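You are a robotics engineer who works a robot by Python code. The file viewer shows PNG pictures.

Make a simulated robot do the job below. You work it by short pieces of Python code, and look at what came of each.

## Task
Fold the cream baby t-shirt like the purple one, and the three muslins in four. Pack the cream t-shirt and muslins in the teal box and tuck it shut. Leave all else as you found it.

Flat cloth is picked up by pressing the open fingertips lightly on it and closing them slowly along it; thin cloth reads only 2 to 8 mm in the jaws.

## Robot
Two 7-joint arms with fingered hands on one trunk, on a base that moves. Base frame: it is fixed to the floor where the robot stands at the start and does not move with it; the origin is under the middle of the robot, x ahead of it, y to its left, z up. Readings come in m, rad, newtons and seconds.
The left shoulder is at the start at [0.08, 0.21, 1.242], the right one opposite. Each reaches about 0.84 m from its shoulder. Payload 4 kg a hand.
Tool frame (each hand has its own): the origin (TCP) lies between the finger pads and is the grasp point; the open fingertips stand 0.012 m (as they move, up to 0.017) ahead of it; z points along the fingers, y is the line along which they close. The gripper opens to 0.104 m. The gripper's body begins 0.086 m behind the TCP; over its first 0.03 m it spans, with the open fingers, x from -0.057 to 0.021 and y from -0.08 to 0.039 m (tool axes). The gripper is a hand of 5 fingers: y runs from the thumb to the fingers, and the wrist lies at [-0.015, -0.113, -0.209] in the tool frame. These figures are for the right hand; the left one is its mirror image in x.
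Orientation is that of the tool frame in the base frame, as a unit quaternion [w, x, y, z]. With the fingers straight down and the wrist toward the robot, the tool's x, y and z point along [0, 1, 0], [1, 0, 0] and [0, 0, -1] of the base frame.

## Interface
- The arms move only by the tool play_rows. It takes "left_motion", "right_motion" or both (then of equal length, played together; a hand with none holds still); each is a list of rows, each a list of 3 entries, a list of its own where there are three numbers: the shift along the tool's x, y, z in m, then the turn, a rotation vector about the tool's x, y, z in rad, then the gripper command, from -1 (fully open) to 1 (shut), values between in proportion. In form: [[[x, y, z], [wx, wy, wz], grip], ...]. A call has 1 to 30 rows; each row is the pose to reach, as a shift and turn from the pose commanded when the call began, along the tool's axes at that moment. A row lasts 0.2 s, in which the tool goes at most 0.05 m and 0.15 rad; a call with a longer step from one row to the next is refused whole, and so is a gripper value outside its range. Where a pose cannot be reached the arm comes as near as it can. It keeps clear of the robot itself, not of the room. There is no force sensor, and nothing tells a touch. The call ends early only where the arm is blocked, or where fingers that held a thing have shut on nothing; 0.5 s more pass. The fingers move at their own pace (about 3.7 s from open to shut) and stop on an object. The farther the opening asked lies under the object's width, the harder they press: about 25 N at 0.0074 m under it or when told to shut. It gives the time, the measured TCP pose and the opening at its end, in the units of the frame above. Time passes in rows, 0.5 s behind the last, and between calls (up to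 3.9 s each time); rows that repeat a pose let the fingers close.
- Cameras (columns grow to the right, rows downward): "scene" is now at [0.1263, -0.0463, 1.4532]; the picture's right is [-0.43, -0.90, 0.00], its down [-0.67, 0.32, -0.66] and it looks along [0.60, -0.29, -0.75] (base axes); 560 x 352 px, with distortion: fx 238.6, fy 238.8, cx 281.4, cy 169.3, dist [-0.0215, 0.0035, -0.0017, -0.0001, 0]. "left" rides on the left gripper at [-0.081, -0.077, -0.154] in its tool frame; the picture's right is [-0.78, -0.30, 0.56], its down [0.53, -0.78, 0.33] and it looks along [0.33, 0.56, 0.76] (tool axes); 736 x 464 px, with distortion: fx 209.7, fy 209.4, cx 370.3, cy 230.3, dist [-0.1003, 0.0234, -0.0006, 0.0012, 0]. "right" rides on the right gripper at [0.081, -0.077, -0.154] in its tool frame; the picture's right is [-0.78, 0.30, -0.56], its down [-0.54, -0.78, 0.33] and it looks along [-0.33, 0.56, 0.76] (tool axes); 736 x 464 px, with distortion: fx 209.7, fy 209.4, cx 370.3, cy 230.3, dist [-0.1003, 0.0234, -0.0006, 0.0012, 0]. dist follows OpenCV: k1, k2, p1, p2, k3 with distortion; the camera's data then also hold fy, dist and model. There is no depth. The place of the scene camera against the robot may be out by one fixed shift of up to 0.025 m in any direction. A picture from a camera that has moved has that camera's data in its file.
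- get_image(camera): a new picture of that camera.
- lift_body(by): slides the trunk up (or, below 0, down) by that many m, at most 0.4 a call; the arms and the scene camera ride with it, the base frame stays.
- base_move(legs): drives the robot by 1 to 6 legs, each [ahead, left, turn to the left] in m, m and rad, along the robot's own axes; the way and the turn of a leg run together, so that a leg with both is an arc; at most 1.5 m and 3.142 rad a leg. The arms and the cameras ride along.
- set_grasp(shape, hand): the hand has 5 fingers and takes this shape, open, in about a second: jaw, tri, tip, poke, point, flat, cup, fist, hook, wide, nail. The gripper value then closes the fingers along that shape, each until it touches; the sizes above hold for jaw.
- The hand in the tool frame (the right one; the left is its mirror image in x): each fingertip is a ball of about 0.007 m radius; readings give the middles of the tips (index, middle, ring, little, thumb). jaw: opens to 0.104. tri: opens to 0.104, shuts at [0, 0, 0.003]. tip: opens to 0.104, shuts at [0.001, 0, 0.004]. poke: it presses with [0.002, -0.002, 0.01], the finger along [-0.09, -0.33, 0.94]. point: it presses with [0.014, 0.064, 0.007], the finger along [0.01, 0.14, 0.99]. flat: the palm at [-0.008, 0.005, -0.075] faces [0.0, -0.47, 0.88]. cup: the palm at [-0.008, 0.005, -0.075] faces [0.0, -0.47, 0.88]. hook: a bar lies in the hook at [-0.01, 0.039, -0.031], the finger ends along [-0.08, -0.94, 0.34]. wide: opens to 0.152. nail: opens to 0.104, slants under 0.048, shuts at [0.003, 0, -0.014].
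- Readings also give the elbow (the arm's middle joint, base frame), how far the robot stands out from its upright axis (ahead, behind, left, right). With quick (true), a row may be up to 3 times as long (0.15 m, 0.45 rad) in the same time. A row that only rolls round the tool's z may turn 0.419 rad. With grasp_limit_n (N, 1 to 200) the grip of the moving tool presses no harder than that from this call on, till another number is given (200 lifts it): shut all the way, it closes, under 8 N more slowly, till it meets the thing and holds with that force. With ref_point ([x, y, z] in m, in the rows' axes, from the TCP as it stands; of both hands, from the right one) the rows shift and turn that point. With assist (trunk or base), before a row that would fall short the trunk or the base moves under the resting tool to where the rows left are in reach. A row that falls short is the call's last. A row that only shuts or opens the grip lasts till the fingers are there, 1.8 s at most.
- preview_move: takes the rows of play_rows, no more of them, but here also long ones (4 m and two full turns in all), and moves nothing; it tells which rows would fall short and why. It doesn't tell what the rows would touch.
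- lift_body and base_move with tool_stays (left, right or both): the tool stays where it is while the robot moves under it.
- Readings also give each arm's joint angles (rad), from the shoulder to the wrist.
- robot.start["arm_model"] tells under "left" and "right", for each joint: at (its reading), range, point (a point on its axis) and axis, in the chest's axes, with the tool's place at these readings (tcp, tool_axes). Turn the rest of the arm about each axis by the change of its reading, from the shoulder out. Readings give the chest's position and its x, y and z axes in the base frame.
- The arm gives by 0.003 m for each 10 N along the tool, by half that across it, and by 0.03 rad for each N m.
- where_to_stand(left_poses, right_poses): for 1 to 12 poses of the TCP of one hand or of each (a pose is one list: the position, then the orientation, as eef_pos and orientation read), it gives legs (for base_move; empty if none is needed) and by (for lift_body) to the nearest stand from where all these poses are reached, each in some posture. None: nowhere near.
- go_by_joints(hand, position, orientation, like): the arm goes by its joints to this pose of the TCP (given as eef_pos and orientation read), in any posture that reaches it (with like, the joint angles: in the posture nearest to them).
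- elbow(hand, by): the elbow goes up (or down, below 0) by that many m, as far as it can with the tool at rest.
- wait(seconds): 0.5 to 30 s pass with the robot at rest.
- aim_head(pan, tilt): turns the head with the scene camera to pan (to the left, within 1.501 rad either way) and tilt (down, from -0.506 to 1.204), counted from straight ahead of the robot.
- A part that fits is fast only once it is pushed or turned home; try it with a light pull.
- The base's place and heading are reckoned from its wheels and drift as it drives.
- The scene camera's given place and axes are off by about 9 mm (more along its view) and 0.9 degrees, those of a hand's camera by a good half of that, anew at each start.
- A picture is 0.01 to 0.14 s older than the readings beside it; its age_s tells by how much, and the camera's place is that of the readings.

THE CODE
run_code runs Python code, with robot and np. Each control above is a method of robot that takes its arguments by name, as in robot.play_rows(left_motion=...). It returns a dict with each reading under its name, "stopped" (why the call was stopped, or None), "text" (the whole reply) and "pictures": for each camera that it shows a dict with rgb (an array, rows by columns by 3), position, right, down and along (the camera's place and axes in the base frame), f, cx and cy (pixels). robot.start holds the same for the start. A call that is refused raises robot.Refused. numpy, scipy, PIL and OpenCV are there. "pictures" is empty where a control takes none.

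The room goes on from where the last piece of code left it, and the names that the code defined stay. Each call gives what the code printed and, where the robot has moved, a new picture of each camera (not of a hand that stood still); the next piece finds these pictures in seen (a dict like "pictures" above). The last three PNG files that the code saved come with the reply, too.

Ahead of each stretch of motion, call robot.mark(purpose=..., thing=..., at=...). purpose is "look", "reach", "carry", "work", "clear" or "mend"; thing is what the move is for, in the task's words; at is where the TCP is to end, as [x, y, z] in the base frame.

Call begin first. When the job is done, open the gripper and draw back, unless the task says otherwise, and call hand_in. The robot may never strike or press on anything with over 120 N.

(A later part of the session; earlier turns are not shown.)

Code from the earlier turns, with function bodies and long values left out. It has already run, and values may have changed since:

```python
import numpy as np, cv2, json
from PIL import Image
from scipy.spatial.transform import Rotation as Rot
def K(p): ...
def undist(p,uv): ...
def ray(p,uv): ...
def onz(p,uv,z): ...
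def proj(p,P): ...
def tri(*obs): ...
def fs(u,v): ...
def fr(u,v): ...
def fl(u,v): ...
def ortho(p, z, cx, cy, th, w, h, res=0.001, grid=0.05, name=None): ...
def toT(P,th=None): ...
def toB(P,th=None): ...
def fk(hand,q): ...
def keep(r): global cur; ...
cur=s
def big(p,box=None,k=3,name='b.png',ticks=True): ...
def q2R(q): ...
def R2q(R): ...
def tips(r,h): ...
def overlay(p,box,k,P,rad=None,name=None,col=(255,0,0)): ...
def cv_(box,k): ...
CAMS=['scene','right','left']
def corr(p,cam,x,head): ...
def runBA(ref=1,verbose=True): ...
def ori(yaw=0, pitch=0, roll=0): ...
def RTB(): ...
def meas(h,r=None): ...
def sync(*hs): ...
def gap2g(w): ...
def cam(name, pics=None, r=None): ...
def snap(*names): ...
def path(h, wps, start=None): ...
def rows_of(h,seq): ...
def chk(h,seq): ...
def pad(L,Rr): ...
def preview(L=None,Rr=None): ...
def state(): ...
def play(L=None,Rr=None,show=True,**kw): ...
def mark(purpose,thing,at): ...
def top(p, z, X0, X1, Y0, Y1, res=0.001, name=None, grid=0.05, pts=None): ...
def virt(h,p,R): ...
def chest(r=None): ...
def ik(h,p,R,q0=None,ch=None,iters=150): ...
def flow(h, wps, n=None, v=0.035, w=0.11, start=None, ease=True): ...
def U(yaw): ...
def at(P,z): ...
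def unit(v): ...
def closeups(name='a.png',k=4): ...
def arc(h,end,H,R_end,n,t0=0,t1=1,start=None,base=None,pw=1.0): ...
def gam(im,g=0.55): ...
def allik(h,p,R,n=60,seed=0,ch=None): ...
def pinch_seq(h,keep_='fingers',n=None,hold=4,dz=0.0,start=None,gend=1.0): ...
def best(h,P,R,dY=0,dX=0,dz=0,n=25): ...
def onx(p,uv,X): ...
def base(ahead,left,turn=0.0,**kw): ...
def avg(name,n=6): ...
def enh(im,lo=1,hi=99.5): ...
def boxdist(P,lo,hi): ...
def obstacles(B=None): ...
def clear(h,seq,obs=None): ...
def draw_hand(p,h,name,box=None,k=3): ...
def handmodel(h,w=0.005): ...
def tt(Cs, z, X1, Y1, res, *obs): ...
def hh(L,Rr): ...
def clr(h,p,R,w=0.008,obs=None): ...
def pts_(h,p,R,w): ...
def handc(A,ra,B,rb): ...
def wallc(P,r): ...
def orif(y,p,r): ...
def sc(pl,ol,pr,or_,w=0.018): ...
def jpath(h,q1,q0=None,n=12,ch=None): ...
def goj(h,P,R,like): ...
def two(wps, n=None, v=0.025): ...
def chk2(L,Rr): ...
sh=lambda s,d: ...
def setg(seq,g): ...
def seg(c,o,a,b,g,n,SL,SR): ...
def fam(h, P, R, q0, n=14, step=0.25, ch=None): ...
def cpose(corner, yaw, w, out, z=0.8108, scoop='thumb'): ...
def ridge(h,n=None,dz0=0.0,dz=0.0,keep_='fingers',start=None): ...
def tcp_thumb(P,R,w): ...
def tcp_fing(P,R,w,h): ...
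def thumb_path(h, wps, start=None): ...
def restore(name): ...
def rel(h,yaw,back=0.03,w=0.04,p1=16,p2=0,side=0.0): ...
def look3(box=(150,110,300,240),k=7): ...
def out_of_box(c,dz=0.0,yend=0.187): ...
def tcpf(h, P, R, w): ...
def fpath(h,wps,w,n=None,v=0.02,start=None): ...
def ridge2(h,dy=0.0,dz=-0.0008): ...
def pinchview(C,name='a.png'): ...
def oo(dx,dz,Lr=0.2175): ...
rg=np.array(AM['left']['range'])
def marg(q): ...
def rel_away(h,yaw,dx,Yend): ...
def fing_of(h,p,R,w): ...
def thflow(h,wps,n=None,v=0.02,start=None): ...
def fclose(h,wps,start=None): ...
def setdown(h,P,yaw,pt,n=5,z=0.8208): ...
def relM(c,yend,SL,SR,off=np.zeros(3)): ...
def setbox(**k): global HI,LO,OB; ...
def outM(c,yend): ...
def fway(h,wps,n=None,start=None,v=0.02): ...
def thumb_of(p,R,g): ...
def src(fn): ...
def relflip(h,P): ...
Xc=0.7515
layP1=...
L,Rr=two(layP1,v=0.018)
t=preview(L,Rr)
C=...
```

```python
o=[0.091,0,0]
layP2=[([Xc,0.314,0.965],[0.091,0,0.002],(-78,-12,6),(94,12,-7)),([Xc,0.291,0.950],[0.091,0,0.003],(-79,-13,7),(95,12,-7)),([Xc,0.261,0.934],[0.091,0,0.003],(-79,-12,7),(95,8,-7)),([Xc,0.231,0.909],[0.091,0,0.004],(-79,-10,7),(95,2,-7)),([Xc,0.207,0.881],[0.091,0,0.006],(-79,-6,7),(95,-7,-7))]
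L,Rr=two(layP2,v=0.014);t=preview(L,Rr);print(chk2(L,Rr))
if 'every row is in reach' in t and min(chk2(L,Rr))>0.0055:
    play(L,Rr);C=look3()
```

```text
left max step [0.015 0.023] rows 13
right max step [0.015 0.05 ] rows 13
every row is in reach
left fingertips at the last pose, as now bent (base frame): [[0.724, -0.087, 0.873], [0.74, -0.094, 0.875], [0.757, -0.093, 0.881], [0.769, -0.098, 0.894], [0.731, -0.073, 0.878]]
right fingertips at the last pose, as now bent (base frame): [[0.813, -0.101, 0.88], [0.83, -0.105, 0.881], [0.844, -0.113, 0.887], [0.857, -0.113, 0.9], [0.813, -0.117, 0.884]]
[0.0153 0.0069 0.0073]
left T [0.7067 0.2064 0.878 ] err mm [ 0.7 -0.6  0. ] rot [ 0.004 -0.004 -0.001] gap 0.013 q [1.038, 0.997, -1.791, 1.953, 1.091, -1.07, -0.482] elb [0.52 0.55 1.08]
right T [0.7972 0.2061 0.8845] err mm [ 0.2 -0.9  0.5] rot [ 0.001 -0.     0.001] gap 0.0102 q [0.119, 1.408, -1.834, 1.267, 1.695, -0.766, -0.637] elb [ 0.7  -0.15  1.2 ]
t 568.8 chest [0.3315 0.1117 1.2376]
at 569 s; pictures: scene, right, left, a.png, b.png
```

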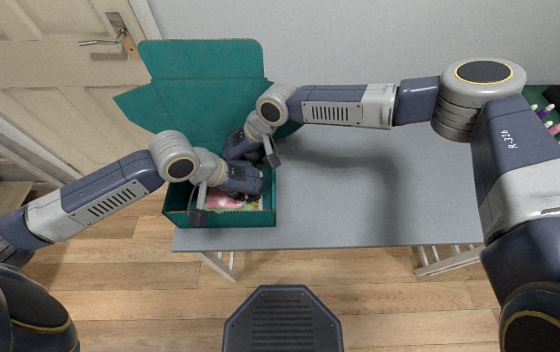

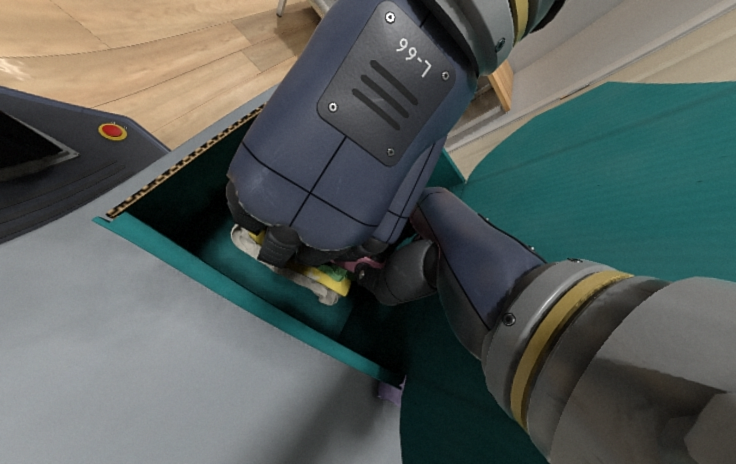

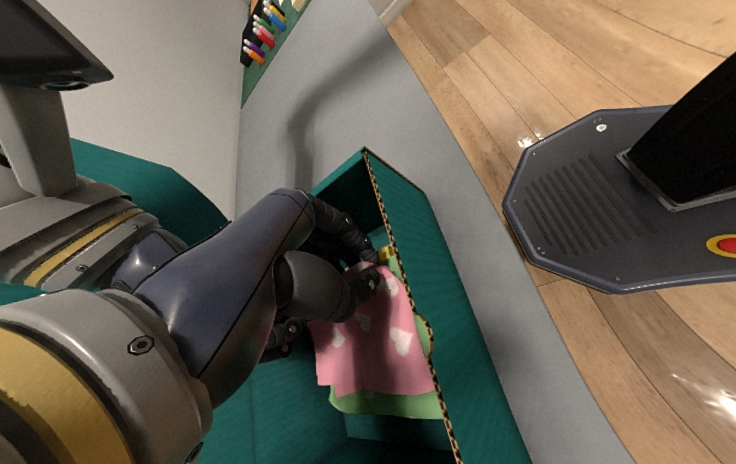

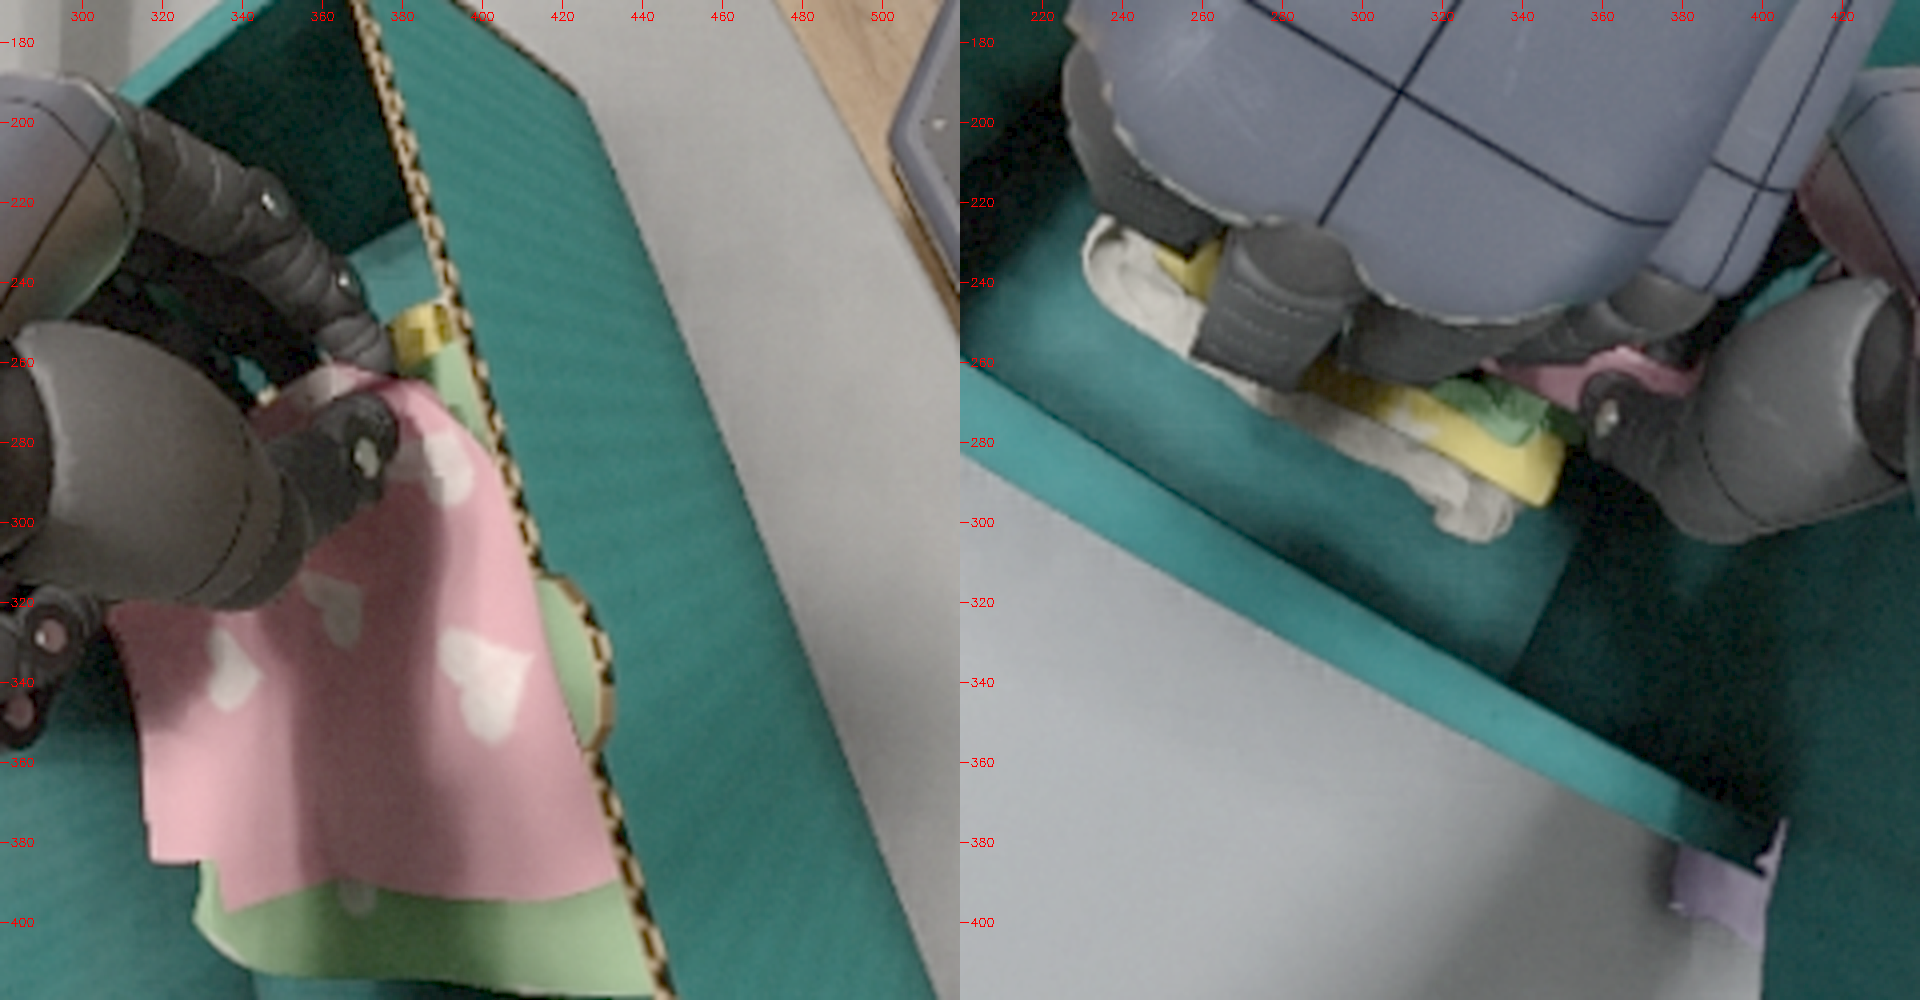

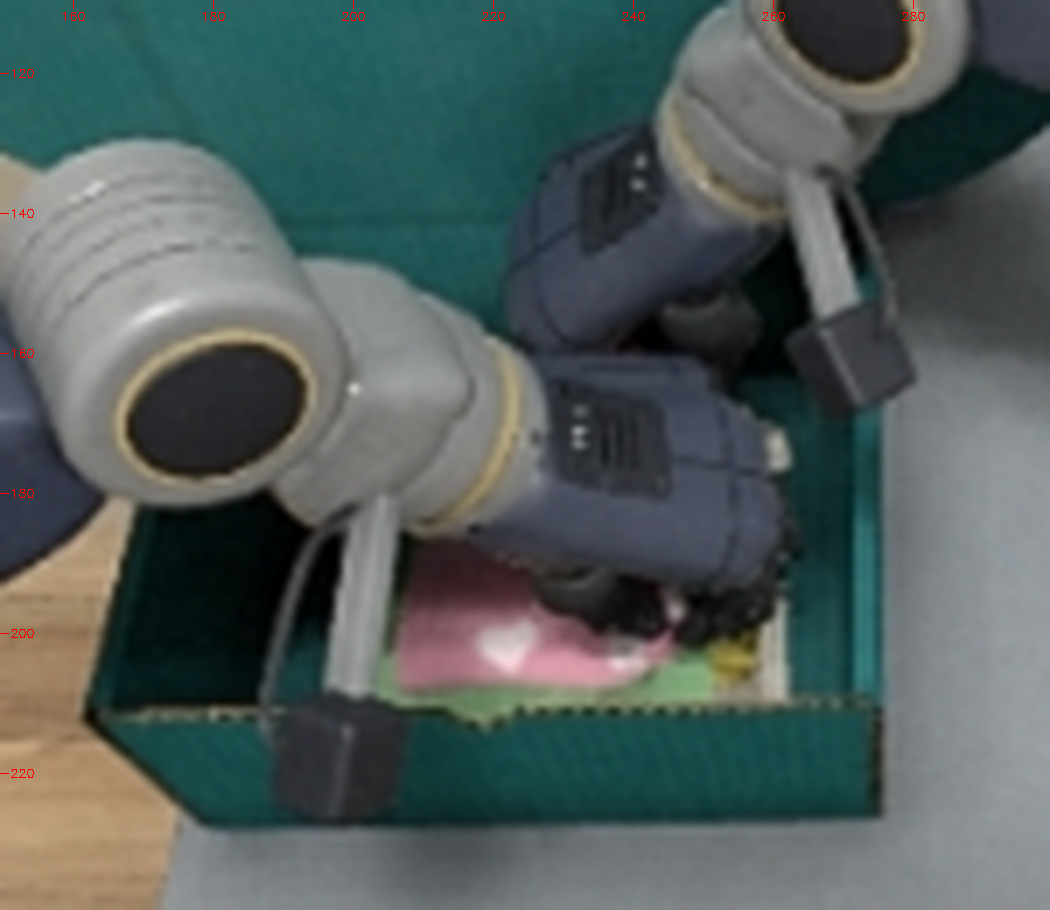

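```python
print(np.round(rg,2))
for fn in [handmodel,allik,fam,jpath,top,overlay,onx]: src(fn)
for z in (0.0,0.7,0.8): print(z,[np.round(onz(C['scene'],uv,z),2).tolist() for uv in [(31,182),(0,183),(5,215)]])
print(cur['stands out'])
```

```text
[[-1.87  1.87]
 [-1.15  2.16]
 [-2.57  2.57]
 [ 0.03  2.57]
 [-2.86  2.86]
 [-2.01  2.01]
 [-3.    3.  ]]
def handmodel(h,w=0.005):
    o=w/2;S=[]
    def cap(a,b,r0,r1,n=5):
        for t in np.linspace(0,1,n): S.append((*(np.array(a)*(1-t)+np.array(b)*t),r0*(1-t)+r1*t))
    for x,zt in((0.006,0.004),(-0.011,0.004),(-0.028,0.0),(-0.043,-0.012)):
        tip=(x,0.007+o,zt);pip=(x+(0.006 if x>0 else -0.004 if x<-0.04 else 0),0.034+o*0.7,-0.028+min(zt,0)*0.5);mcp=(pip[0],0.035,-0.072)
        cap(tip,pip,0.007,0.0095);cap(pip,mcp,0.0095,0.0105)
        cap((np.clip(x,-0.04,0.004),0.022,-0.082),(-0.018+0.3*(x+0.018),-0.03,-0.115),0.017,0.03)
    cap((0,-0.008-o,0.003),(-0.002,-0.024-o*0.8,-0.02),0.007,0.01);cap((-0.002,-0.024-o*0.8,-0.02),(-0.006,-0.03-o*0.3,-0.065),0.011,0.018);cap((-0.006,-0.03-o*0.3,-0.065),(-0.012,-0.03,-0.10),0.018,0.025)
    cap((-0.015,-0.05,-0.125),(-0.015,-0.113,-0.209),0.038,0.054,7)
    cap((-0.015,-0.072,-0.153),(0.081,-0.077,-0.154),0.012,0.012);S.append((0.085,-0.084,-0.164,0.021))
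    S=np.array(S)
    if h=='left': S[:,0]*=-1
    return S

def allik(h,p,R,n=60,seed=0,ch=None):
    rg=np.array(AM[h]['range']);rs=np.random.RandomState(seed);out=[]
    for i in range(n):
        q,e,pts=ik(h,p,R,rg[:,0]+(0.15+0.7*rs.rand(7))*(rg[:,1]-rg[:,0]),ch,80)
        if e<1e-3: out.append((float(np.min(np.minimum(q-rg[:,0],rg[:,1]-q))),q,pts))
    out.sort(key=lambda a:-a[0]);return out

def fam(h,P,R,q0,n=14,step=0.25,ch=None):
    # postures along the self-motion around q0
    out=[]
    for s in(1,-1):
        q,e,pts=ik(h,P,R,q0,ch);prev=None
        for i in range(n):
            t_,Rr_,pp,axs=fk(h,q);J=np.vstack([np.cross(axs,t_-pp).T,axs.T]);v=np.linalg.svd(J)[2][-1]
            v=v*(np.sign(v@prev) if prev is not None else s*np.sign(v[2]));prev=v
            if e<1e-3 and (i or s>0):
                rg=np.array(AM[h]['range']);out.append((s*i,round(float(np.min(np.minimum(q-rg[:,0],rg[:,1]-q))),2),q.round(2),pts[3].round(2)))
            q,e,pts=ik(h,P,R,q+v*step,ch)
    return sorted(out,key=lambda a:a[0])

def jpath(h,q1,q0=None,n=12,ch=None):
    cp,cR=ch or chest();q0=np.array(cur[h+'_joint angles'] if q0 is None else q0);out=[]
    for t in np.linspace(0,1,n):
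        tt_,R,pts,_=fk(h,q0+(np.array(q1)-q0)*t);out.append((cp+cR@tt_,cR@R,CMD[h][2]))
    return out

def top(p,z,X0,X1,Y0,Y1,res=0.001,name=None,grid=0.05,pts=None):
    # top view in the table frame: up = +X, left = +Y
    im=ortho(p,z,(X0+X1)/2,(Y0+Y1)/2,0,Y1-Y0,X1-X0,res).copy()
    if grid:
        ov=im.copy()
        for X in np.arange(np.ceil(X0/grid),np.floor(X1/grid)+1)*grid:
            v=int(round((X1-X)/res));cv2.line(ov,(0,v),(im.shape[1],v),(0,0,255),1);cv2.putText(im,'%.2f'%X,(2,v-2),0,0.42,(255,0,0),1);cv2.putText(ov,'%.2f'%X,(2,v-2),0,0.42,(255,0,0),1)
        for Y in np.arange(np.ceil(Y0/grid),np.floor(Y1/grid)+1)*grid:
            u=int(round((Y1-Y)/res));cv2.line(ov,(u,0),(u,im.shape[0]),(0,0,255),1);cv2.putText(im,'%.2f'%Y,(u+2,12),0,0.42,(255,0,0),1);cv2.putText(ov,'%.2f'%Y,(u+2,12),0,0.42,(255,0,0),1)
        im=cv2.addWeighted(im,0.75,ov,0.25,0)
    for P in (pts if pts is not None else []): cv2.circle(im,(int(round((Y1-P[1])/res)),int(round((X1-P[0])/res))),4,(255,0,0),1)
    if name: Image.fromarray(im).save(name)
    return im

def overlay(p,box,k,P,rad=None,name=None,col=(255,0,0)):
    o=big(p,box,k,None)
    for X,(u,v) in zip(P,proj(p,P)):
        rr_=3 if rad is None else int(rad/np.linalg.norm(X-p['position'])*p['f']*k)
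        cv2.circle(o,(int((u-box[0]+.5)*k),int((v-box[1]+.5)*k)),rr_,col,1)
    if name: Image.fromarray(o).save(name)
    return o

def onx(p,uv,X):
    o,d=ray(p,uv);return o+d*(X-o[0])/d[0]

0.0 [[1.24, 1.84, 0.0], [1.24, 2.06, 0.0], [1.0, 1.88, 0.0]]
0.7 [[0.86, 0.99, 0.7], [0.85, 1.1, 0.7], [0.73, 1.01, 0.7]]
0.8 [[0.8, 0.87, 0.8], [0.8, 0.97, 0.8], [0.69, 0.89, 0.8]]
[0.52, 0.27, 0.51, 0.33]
at 569 s; pictures: none, as the robot has not moved
```

```python
def out2(c,yend):
    o=[0.091,0,0.005];g24=gap2g(0.026);L,Rr=[],[];z=c[2]
    for c_,a,b,g,n in (([c[0],c[1],z-0.002],(-81,9,7),(95,-15,-7),g24,4),([c[0],yend,z-0.002],(-88,20,7),(95,-26,-7),None,4),([c[0],yend+0.003,z+0.04],(-88,20,7),(95,-24,-7),None,3)):
        l,r=seg(c_,o,a,b,g,n,L[-1] if L else None,Rr[-1] if Rr else None);L+=l;Rr+=r
    L+=flow('left',[([0.70,0.22,0.975],ori(-74,16,3),None),([0.685,0.305,1.02],ori(-45,12,-10),gap2g(0.035)),([0.73,0.385,1.05],ori(-15,5,-35),gap2g(0.04))],n=19,start=L[-1])
    Rr+=flow('right',[([0.793,0.18,0.975],ori(90,-18,-6),None),([0.765,0.09,1.02],ori(55,-5,8),gap2g(0.035)),([0.74,-0.005,1.05],ori(15,3,35),gap2g(0.04))],n=19,start=Rr[-1])
    return L,Rr
L,Rr=out2([Xc,0.207,0.881],0.182);t=preview(L,Rr);print(chk2(L[:11],Rr[:11]),chk2(L[11:],Rr[11:]))
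if 'every row is in reach' in t and min(chk2(L,Rr))>0.005:
    mark('clear','pink muslin in the teal box',L[-1][0]);play(L,Rr);C={n:avg(n,5) for n in CAMS}
    big(C['scene'],(150,120,290,240),8,'b.png')
    Image.fromarray(gam(np.hstack([top(C[n],0.875,0.65,0.87,0.14,0.38,0.0004,grid=0.02) for n in CAMS]))).save('a.png')
```

```text
left max step [0.018 0.089] rows 30
right max step [0.023 0.113] rows 30
every row is in reach
left fingertips at the last pose, as now bent (base frame): [[0.826, 0.065, 1.052], [0.838, 0.074, 1.043], [0.844, 0.089, 1.035], [0.856, 0.104, 1.036], [0.817, 0.08, 1.05]]
right fingertips at the last pose, as now bent (base frame): [[0.693, -0.282, 1.052], [0.693, -0.296, 1.042], [0.687, -0.311, 1.035], [0.687, -0.329, 1.037], [0.677, -0.285, 1.05]]
[0.0015 0.0099 0.0125] [0.0289 0.0116 0.0095]
at 569 s; pictures: scene
```

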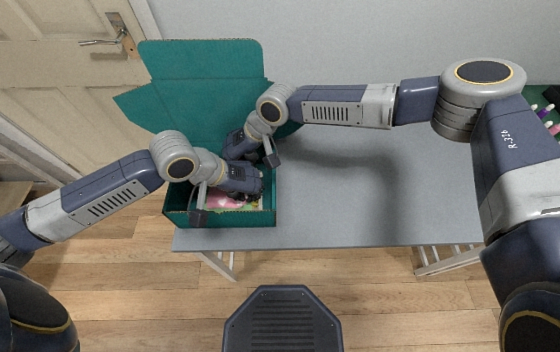

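```python
L,Rr=out2([Xc,0.207,0.881],0.1868);t=preview(L,Rr);print(chk2(L[:11],Rr[:11]),chk2(L[11:],Rr[11:]))
if 'every row is in reach' in t and min(chk2(L,Rr))>0.005:
    mark('clear','pink muslin in the teal box',L[-1][0]);play(L,Rr);C={n:avg(n,5) for n in CAMS}
    big(C['scene'],(150,120,290,240),8,'b.png')
    Image.fromarray(gam(np.hstack([top(C[n],0.875,0.65,0.87,0.14,0.38,0.0004,grid=0.02) for n in CAMS]))).save('a.png')
```

```text
left max step [0.018 0.089] rows 30
right max step [0.023 0.113] rows 30
every row is in reach
left fingertips at the last pose, as now bent (base frame): [[0.826, 0.065, 1.052], [0.838, 0.074, 1.043], [0.844, 0.089, 1.035], [0.856, 0.104, 1.036], [0.817, 0.08, 1.05]]
right fingertips at the last pose, as now bent (base frame): [[0.693, -0.282, 1.052], [0.693, -0.296, 1.042], [0.687, -0.311, 1.035], [0.687, -0.329, 1.037], [0.677, -0.285, 1.05]]
[0.0063 0.0132 0.0125] [0.0321 0.0116 0.01  ]
left T [0.7307 0.3834 1.0507] err mm [ 0.7 -1.6  0.7] rot [0.005 0.003 0.003] gap 0.0397 q [1.705, 1.25, -1.463, 1.871, 1.95, -1.094, -0.061] elb [0.35 0.6  1.14]
right T [ 0.7395 -0.0062  1.0502] err mm [-0.5 -1.2  0.2] rot [-0.001  0.002  0.002] gap 0.0403 q [1.306, 1.637, -1.749, 2.124, 1.653, -0.487, 0.67] elb [ 0.47 -0.39  1.26]
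t 575.3 chest [0.3301 0.1112 1.2384]
at 575 s; pictures: scene, right, left, b.png, a.png
```

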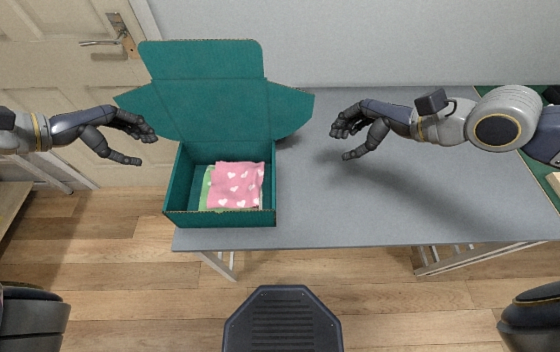

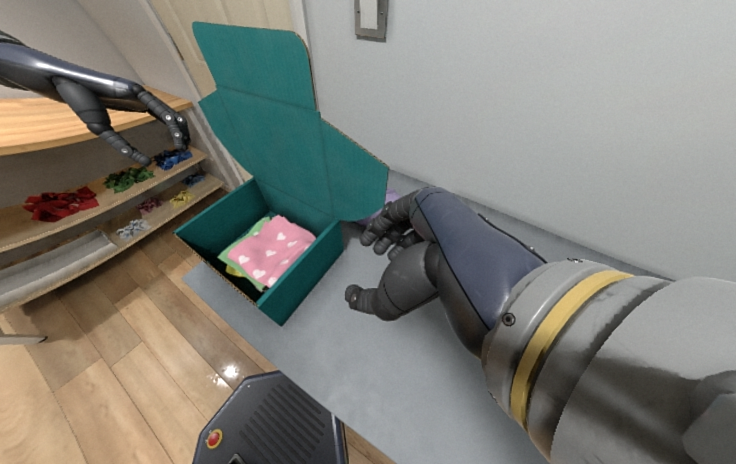

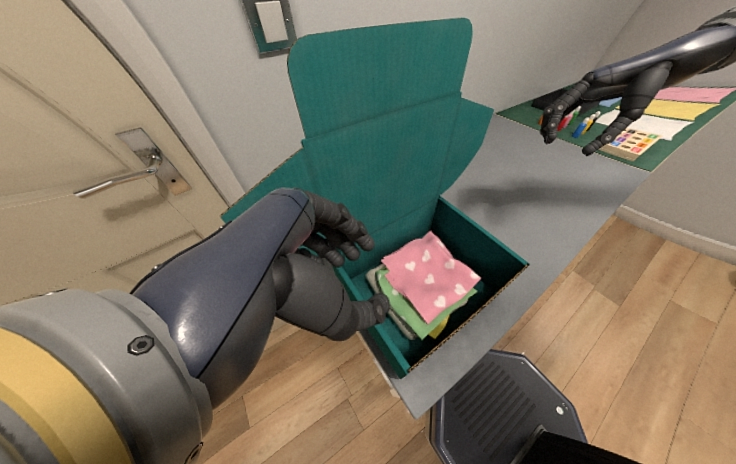

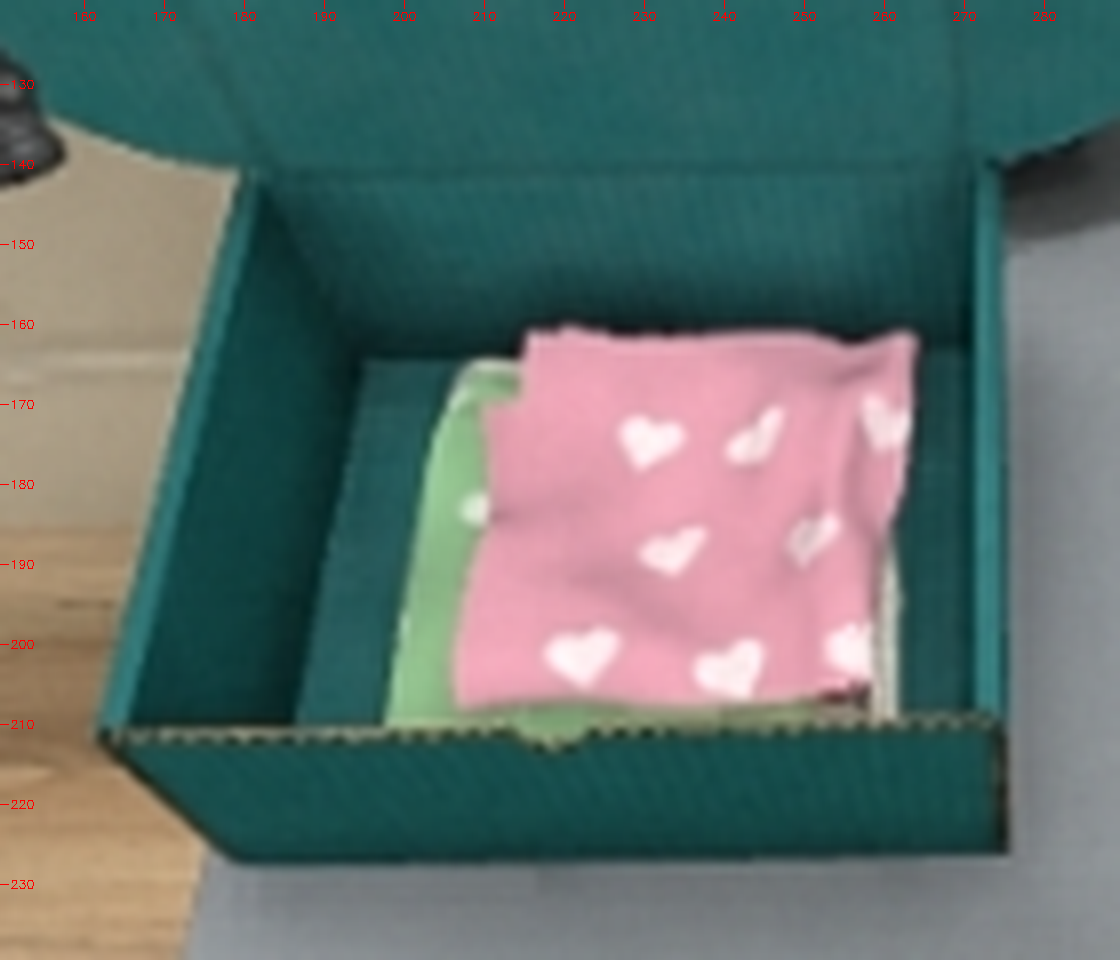

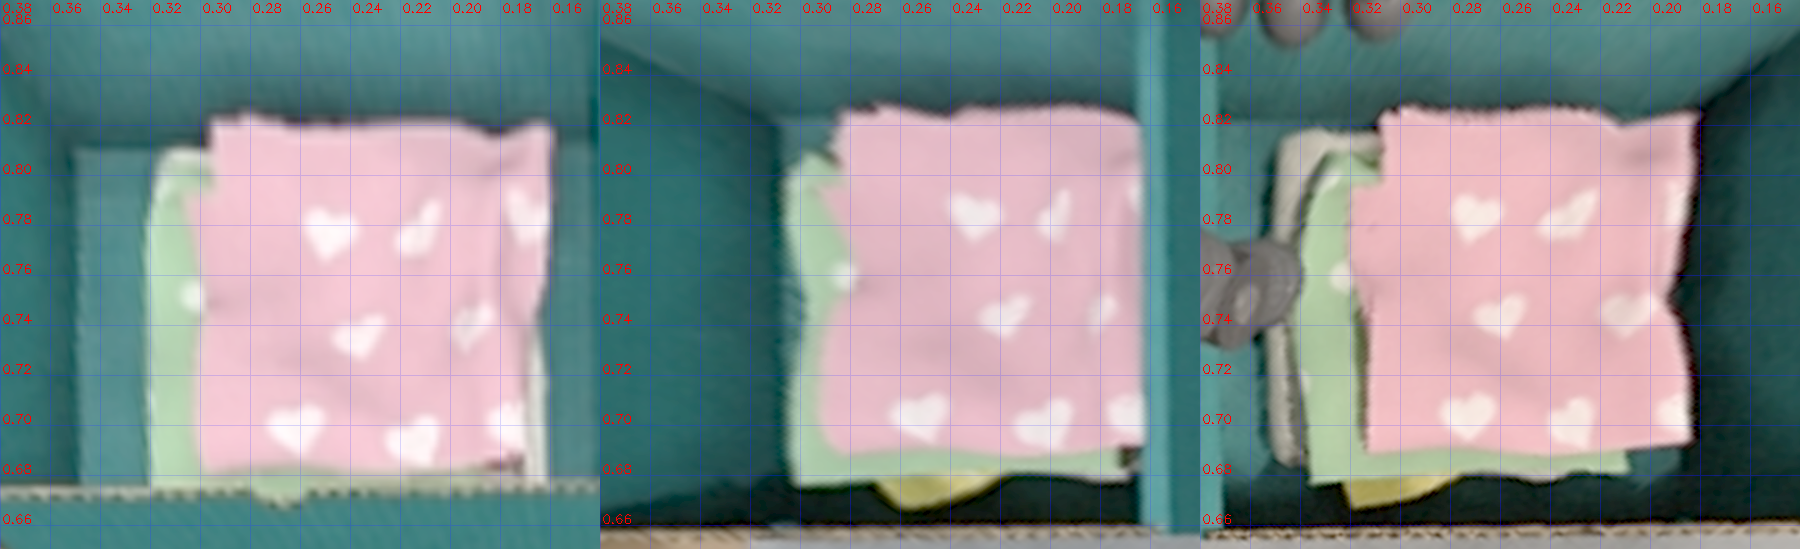

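```python
def plane(p,O,ux,uy,a0,a1,b0,b1,res=0.0006,grid=0.02,lab=(0,0)):
    # picture of the plane O + a*ux + b*uy ; a runs from a0 (left) to a1 (right), b from b1 (top) to b0
    W=int(abs(a1-a0)/res);H=int(abs(b1-b0)/res);A,B_=np.meshgrid(np.linspace(a0,a1,W),np.linspace(b1,b0,H))
    P=np.array(O)+A[...,None]*np.array(ux)+B_[...,None]*np.array(uy);uv=np.array(proj(p,P.reshape(-1,3)),np.float32).reshape(H,W,2)
    im=cv2.remap(np.ascontiguousarray(p['rgb']).astype(np.uint8),uv[...,0],uv[...,1],cv2.INTER_CUBIC);im=gam(im);ov=im.copy()
    for a in np.arange(np.ceil(min(a0,a1)/grid),np.floor(max(a0,a1)/grid)+1)*grid:
        u=int(round((a-a0)/(a1-a0)*(W-1)));cv2.line(ov,(u,0),(u,H),(0,0,255),1)
        if int(round(a/grid))%2==0:
            for q in(im,ov): cv2.putText(q,'%.2f'%a,(u+2,12),0,0.42,(255,0,0),1)
    for b in np.arange(np.ceil(b0/grid),np.floor(b1/grid)+1)*grid:
        v=int(round((b1-b)/(b1-b0)*(H-1)));cv2.line(ov,(0,v),(W,v),(0,0,255),1)
        for q in(im,ov): cv2.putText(q,'%.2f'%b,(2,v-2),0,0.42,(255,0,0),1)
    return cv2.addWeighted(im,0.8,ov,0.2,0)
for n,nm in zip(CAMS,'abc'):
    Image.fromarray(plane(C[n],(0.862,0,0),(0,1,0),(0,0,1),0.51,0.0,0.88,1.22,res=0.0004)).save(nm+'.png')
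print(CAMS)
```

```text
['scene', 'right', 'left']
at 575 s; pictures: a.png, b.png, c.png
```

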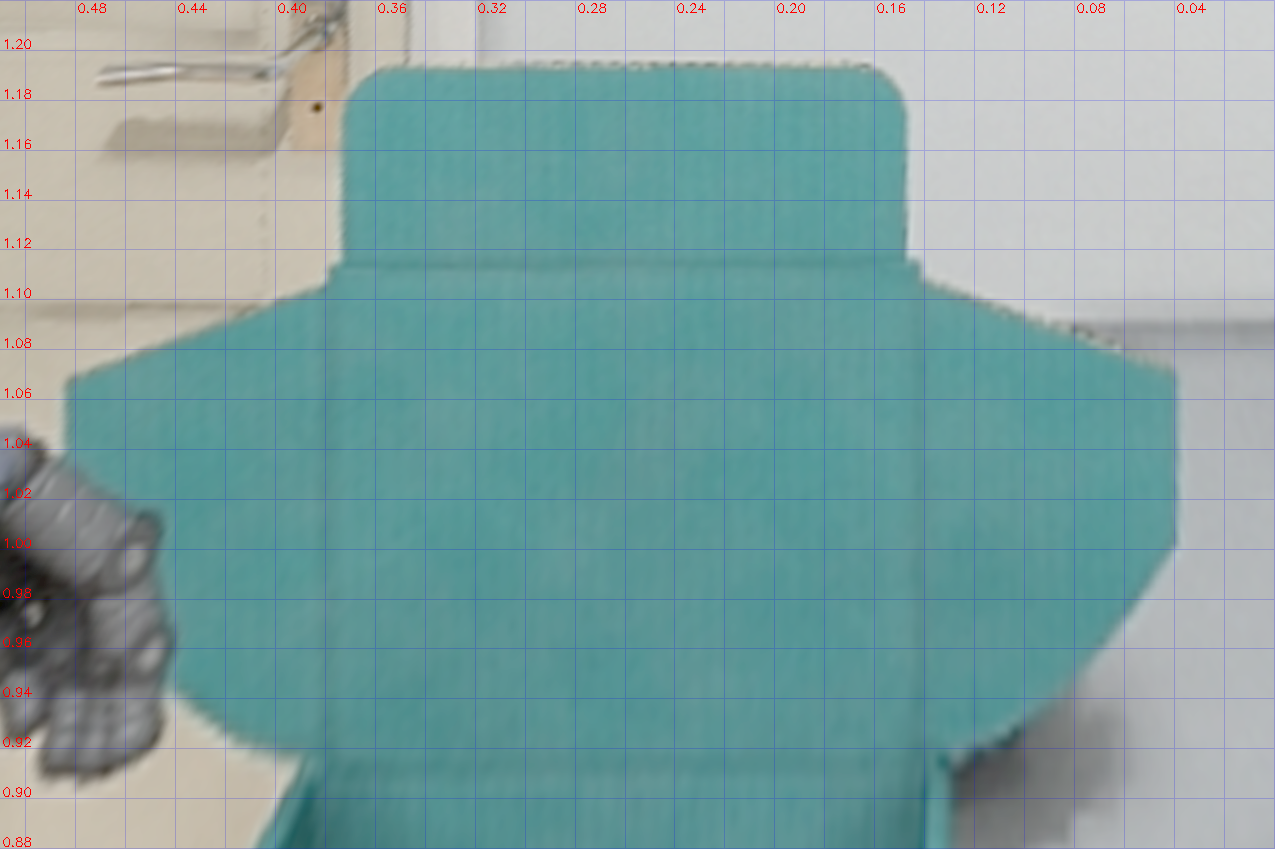

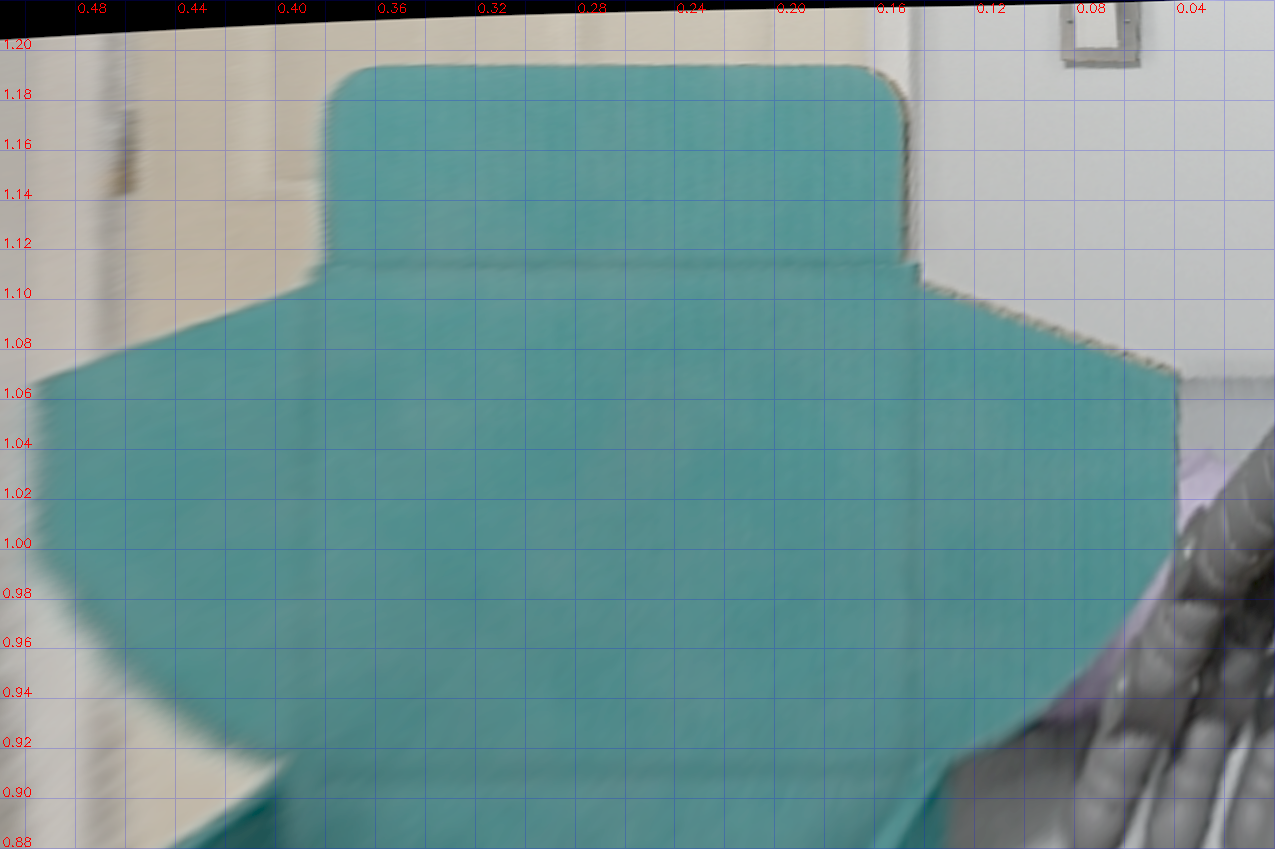

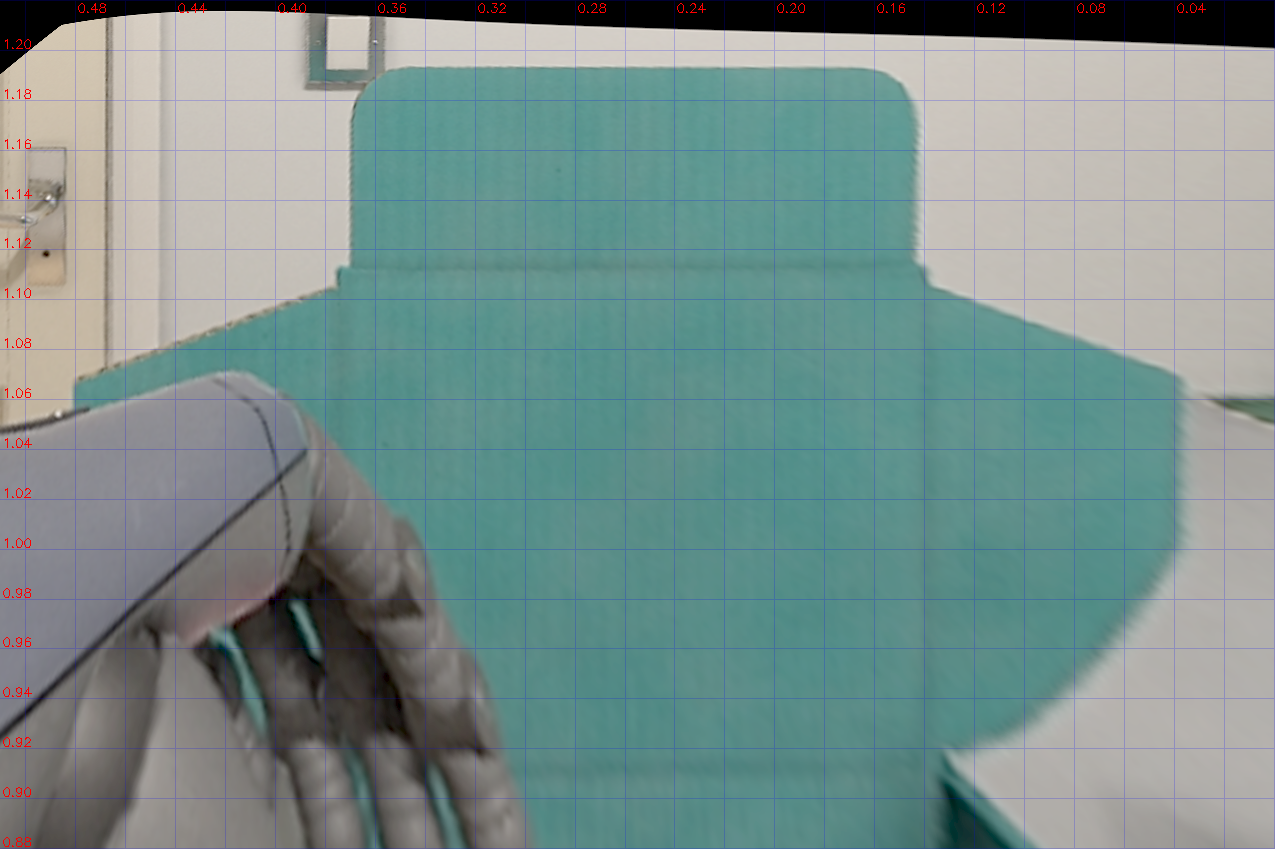

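```python
def o2(n,u,v): # pixel of the ortho picture -> camera pixel
    P=np.array([[0.862,0.51-u*0.0004,1.22-v*0.0004]]);return (C[n],tuple(proj(C[n],P)[0]))
feat={'lidTR':dict(scene=(920,260),right=(918,263),left=(925,265)),'lidTL':dict(scene=(330,266),right=(310,266),left=(338,268)),
'wingR top':dict(scene=(1177,372),right=(1178,373),left=(1184,378)),'wingL top':dict(scene=(66,382),right=(36,385),left=(75,381)),
'wingR low':dict(scene=(1177,545),right=(1177,547),left=(1183,548)),'flapR root':dict(scene=(905,260),right=(902,263),left=(914,263)),'flapL root':dict(scene=(344,263),right=(326,265),left=(351,268)),
'flap top R':dict(scene=(905,68),right=(903,66),left=(916,68)),'flap top L':dict(scene=(344,68),right=(326,66),left=(352,68)),'hinge R':dict(scene=(917,765),right=(915,770),left=(930,770))}
F3={}
for k,d in feat.items():
    F3[k],e=tri(*[o2(n,*uv) for n,uv in d.items()]);print(k,F3[k].round(4),e,tri(*[o2(n,*uv) for n,uv in d.items() if n!='scene'])[0].round(4))
a=gam(big(C['left'],(380,230,560,400),5,None));b=gam(big(C['right'],(160,170,360,340),5,None));Image.fromarray(np.hstack([a,b])).save('a.png')
```

```text
lidTR [0.8612 0.1419 1.1153] [0.001, 0.0001, 0.0009] [0.8608 0.1418 1.115 ]
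lidTL [0.8576 0.3758 1.1158] [0.0009, 0.0004, 0.0009] [0.8572 0.3759 1.1156]
wingR top [0.8616 0.0389 1.0705] [0.0008, 0.0005, 0.0012] [0.8613 0.0387 1.0703]
wingL top [0.8561 0.4785 1.0715] [0.0007, 0.0007, 0.0002] [0.8559 0.4783 1.0712]
wingR low [0.8612 0.039  1.0022] [0.0005, 0.0002, 0.0004] [0.861  0.0388 1.002 ]
flapR root [0.8603 0.1475 1.1161] [0.001, 0.0004, 0.0006] [0.86   0.1472 1.1158]
flapL root [0.8582 0.3707 1.116 ] [0.0013, 0.0004, 0.0013] [0.8576 0.3708 1.1156]
flap top R [0.8599 0.1473 1.1936] [0.0007, 0.0005, 0.0008] [0.8598 0.1466 1.1934]
flap top L [0.8581 0.3703 1.194 ] [0.0009, 0.0004, 0.0009] [0.8576 0.3703 1.1937]
hinge R [0.8596 0.1422 0.9161] [0.0011, 0.0007, 0.0005] [0.8595 0.1415 0.9158]
at 575 s; pictures: a.png
```

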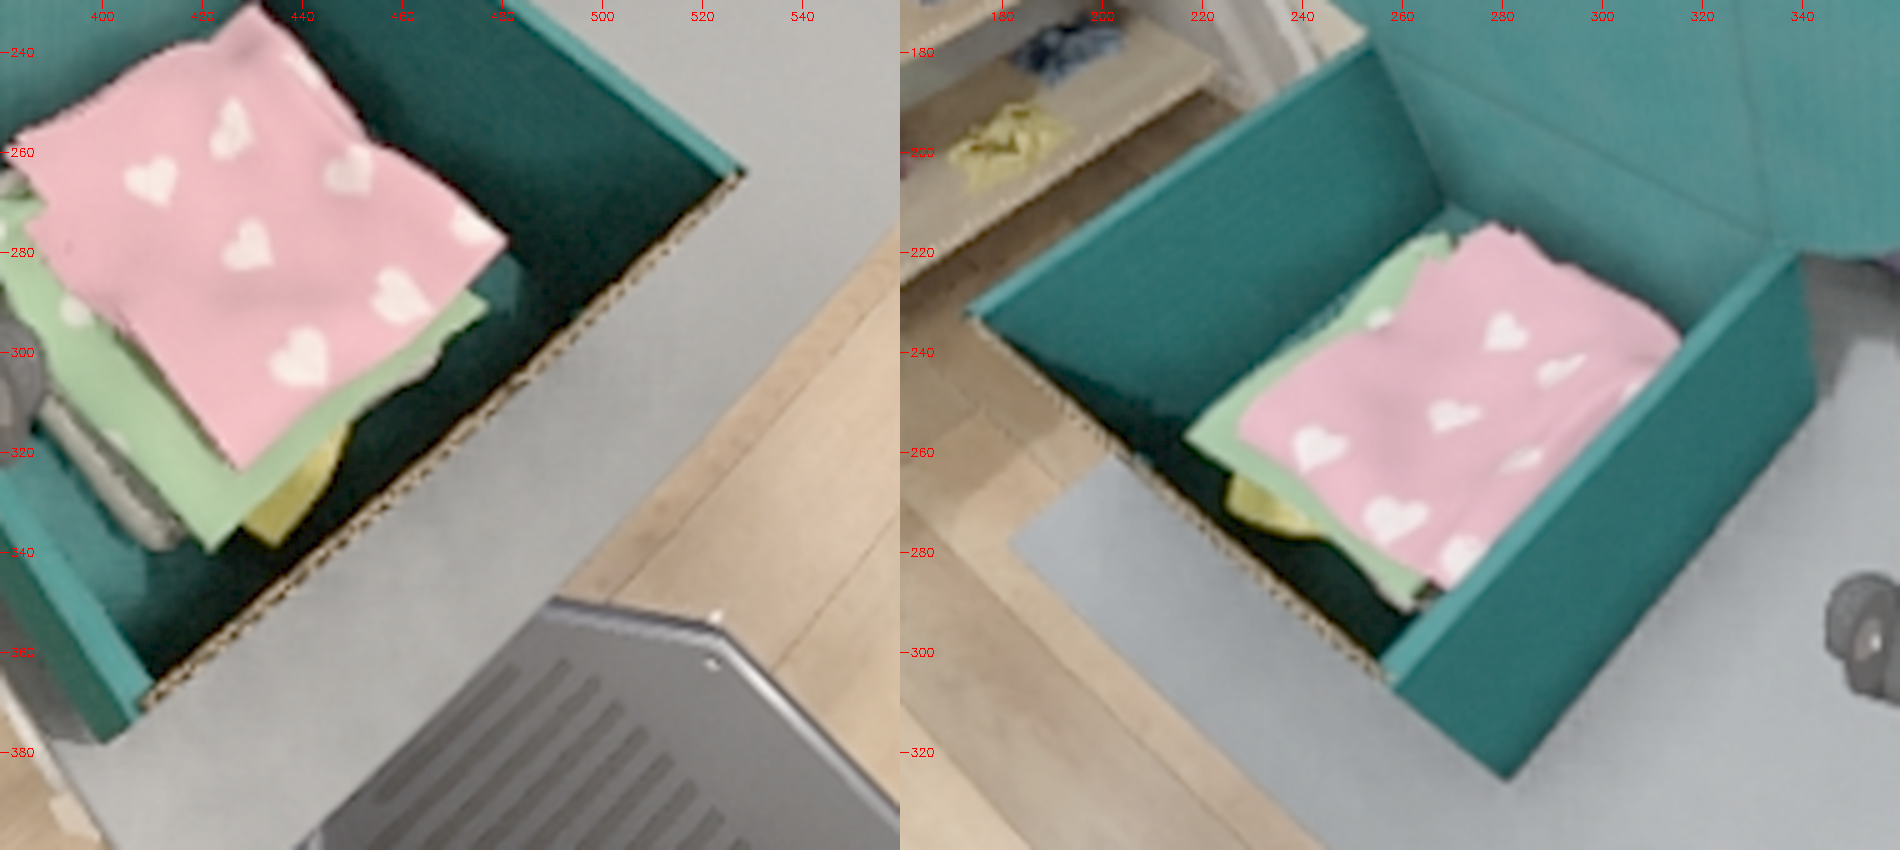

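```python
print('FR',tri((C['left'],(529,264)),(C['right'],(258.3,307))),'FL',tri((C['left'],(407,373)),(C['right'],(173,232.5))))
print('FR bottom',tri((C['scene'],(275.3,226)),(C['right'],(281,325.5))),'FL bottom',tri((C['scene'],(178.7,227.5)),(C['left'],(400,378))))
LID=dict(H=np.array([0.8608,0.2588,0.915]),psi=0.7)
def RB(): return Rot.from_euler('z',LID['psi'],degrees=True).as_matrix()
def Ry(d): return Rot.from_euler('y',d,degrees=True).as_matrix()
def lidax(phi): p=np.radians(phi);return np.array([-np.sin(p),0,np.cos(p)]),np.array([-np.cos(p),0,-np.sin(p)])
def wingp(sd,phi,th,s,w,out=0.0):
    a,n=lidax(phi);t=np.radians(th);ey=np.array([0,sd,0.]);r=ey*np.cos(t)+n*np.sin(t);no=ey*np.sin(t)-n*np.cos(t)
    return LID['H']+RB()@(s*a+0.117*ey+w*r+out*no)
def flapp(phi,be,d,y=0.0,out=0.0):
    a,n=lidax(phi);b=np.radians(be);r=a*np.cos(b)+n*np.sin(b);no=a*np.sin(b)-n*np.cos(b)
    return LID['H']+RB()@(0.2005*a+d*r+out*no+np.array([0,y,0]))
def lidp(phi,s,y=0.0,out=0.0):
    a,n=lidax(phi);return LID['H']+RB()@(s*a-out*n+np.array([0,y,0]))
SD={'left':1,'right':-1}
def wingpose(h,phi,th,yaw,dip=35,tilt=0,s=0.140,w=0.088):
    sd=SD[h];R=RB()@Ry(-tilt)@ori(sd*yaw,0,-sd*(90-dip))
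    return wingp(sd,phi,th,s,w)-R@np.array([0,0,0.003]),R
cp,cR=chest()
seqw=[(0,0,3,35,0),(0,30,24,35,0),(0,60,46,35,0),(0,94,68,35,0),(16,94,68,35,6),(32,93,68,35,12)]
for cx,cz in((0.15,1.238),(0.20,1.238),(0.25,1.238),(0.17,1.16),(0.22,1.16)):
    ch=(np.array([cx,0.2588,cz]),cR);print(cx,cz)
    for h in('right','left'):
        q=np.array(cur[h+'_joint angles']);s=''
        for k in seqw:
            P,R=wingpose(h,*k);q,e,pts=ik(h,P,R,q,ch);s+=' %s'%(marg(q) if e<1e-3 else 'X')
            if k is seqw[0] or k is seqw[-1]: s+=str(q.round(1))
        print('  ',h,s)
for k in seqw:
    a=wingpose('left',*k);b=wingpose('right',*k);print(k,a[0].round(3),b[0].round(3),hh([(a[0],a[1],0.95)],[(b[0],b[1],0.95)]),(b[0]+b[1]@[-0.015,-0.113,-0.209]).round(3),clear('right',[(b[0],b[1],0.95)],{k_:v for k_,v in obstacles().items() if k_ in('front','right')}))
```

```text
FR (array([0.6577, 0.1284, 0.9148]), [0.0001, 0.0001]) FL (array([0.6552, 0.3851, 0.9162]), [0.0007, 0.0007])
FR bottom (array([0.6574, 0.1297, 0.8053]), [0.0001, 0.0001]) FL bottom (array([0.6547, 0.3861, 0.8086]), [0.0009, 0.0009])
0.15 1.238
   right  0.65[ 0.7  1.3 -1.3  0.7  2.2 -0.9  0. ] 0.43 X 0.02 0.26 0.57[ 0.7  0.3 -1.3  1.8  2.3  1.2 -0.8]
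   left  0.76[ 0.7  1.3 -1.3  0.8  2.1 -0.8  0.1] 0.64 0.8 0.39 0.31 0.14[ 0.6  0.9 -1.8  1.8 -0.5 -1.6  2.9]
0.2 1.238
   right  0.7[ 0.9  1.3 -1.4  1.   2.2 -0.8  0.1] 0.21 X 0.02 0.3 0.59[ 1.   0.3 -1.8  1.9  2.3  1.3 -0.7]
   left  0.88[ 0.9  1.3 -1.3  1.1  2.  -0.8  0.2] 0.75 0.61 0.26 0.28 0.19[ 0.7  0.8 -1.9  1.9 -0.6 -1.7  2.8]
0.25 1.238
   right  0.74[ 1.   1.3 -1.5  1.3  2.1 -0.7  0.2] 0.13 X X 0.06 0.18[ 0.8  0.8 -2.1  2.1  2.6  1.8 -0.2]
   left  0.8[ 1.1  1.2 -1.4  1.3  1.9 -0.7  0.3] 0.6 0.43 0.15 0.2 0.22[ 0.9  0.7 -2.1  2.  -0.7 -1.8  2.8]
0.17 1.16
   right  0.66[ 0.8  1.5 -1.4  0.9  2.2 -0.9  0.2] 0.29 X X X 0.04[ 0.6  1.  -1.7  2.   2.8  1.7 -0.4]
   left  0.73[ 0.8  1.4 -1.3  1.   2.  -0.9  0.3] 0.44 0.58 0.21 0.03 0.02[ 0.5  1.2 -1.8  2.  -0.1 -1.8  3. ]
0.22 1.16
   right  0.68[ 0.9  1.5 -1.4  1.2  2.2 -0.8  0.3] 0.06 X X X 0.06[ 0.6  1.  -1.8  2.1  2.8  1.9 -0.4]
   left  0.75[ 1.   1.4 -1.3  1.2  2.  -0.8  0.4] 0.47 0.5 0.16 0.02 0.02[ 0.5  1.2 -1.9  2.1 -0.2 -2.   3. ]
(0, 0, 3, 35, 0) [0.858 0.466 1.057] [0.863 0.051 1.057] (0.388, 0) [ 0.743 -0.124  1.164] {}
(0, 30, 24, 35, 0) [0.813 0.454 1.057] [0.818 0.063 1.057] (0.364, 0) [ 0.643 -0.058  1.164] {}
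(0, 60, 46, 35, 0) [0.781 0.421 1.057] [0.785 0.095 1.057] (0.281, 0) [0.578 0.049 1.164] {}
(0, 94, 68, 35, 0) [0.769 0.369 1.057] [0.772 0.146 1.057] (0.041, 0) [0.563 0.181 1.164] {}
(16, 94, 68, 35, 6) [0.734 0.369 1.027] [0.737 0.145 1.027] (0.041, 0) [0.517 0.18  1.112] {}
(32, 93, 68, 35, 12) [0.708 0.37  0.988] [0.711 0.144 0.988] (0.044, 0) [0.484 0.178 1.05 ] {'front': 0.042, 'right': 0.032}
at 575 s; pictures: none, as the robot has not moved
```

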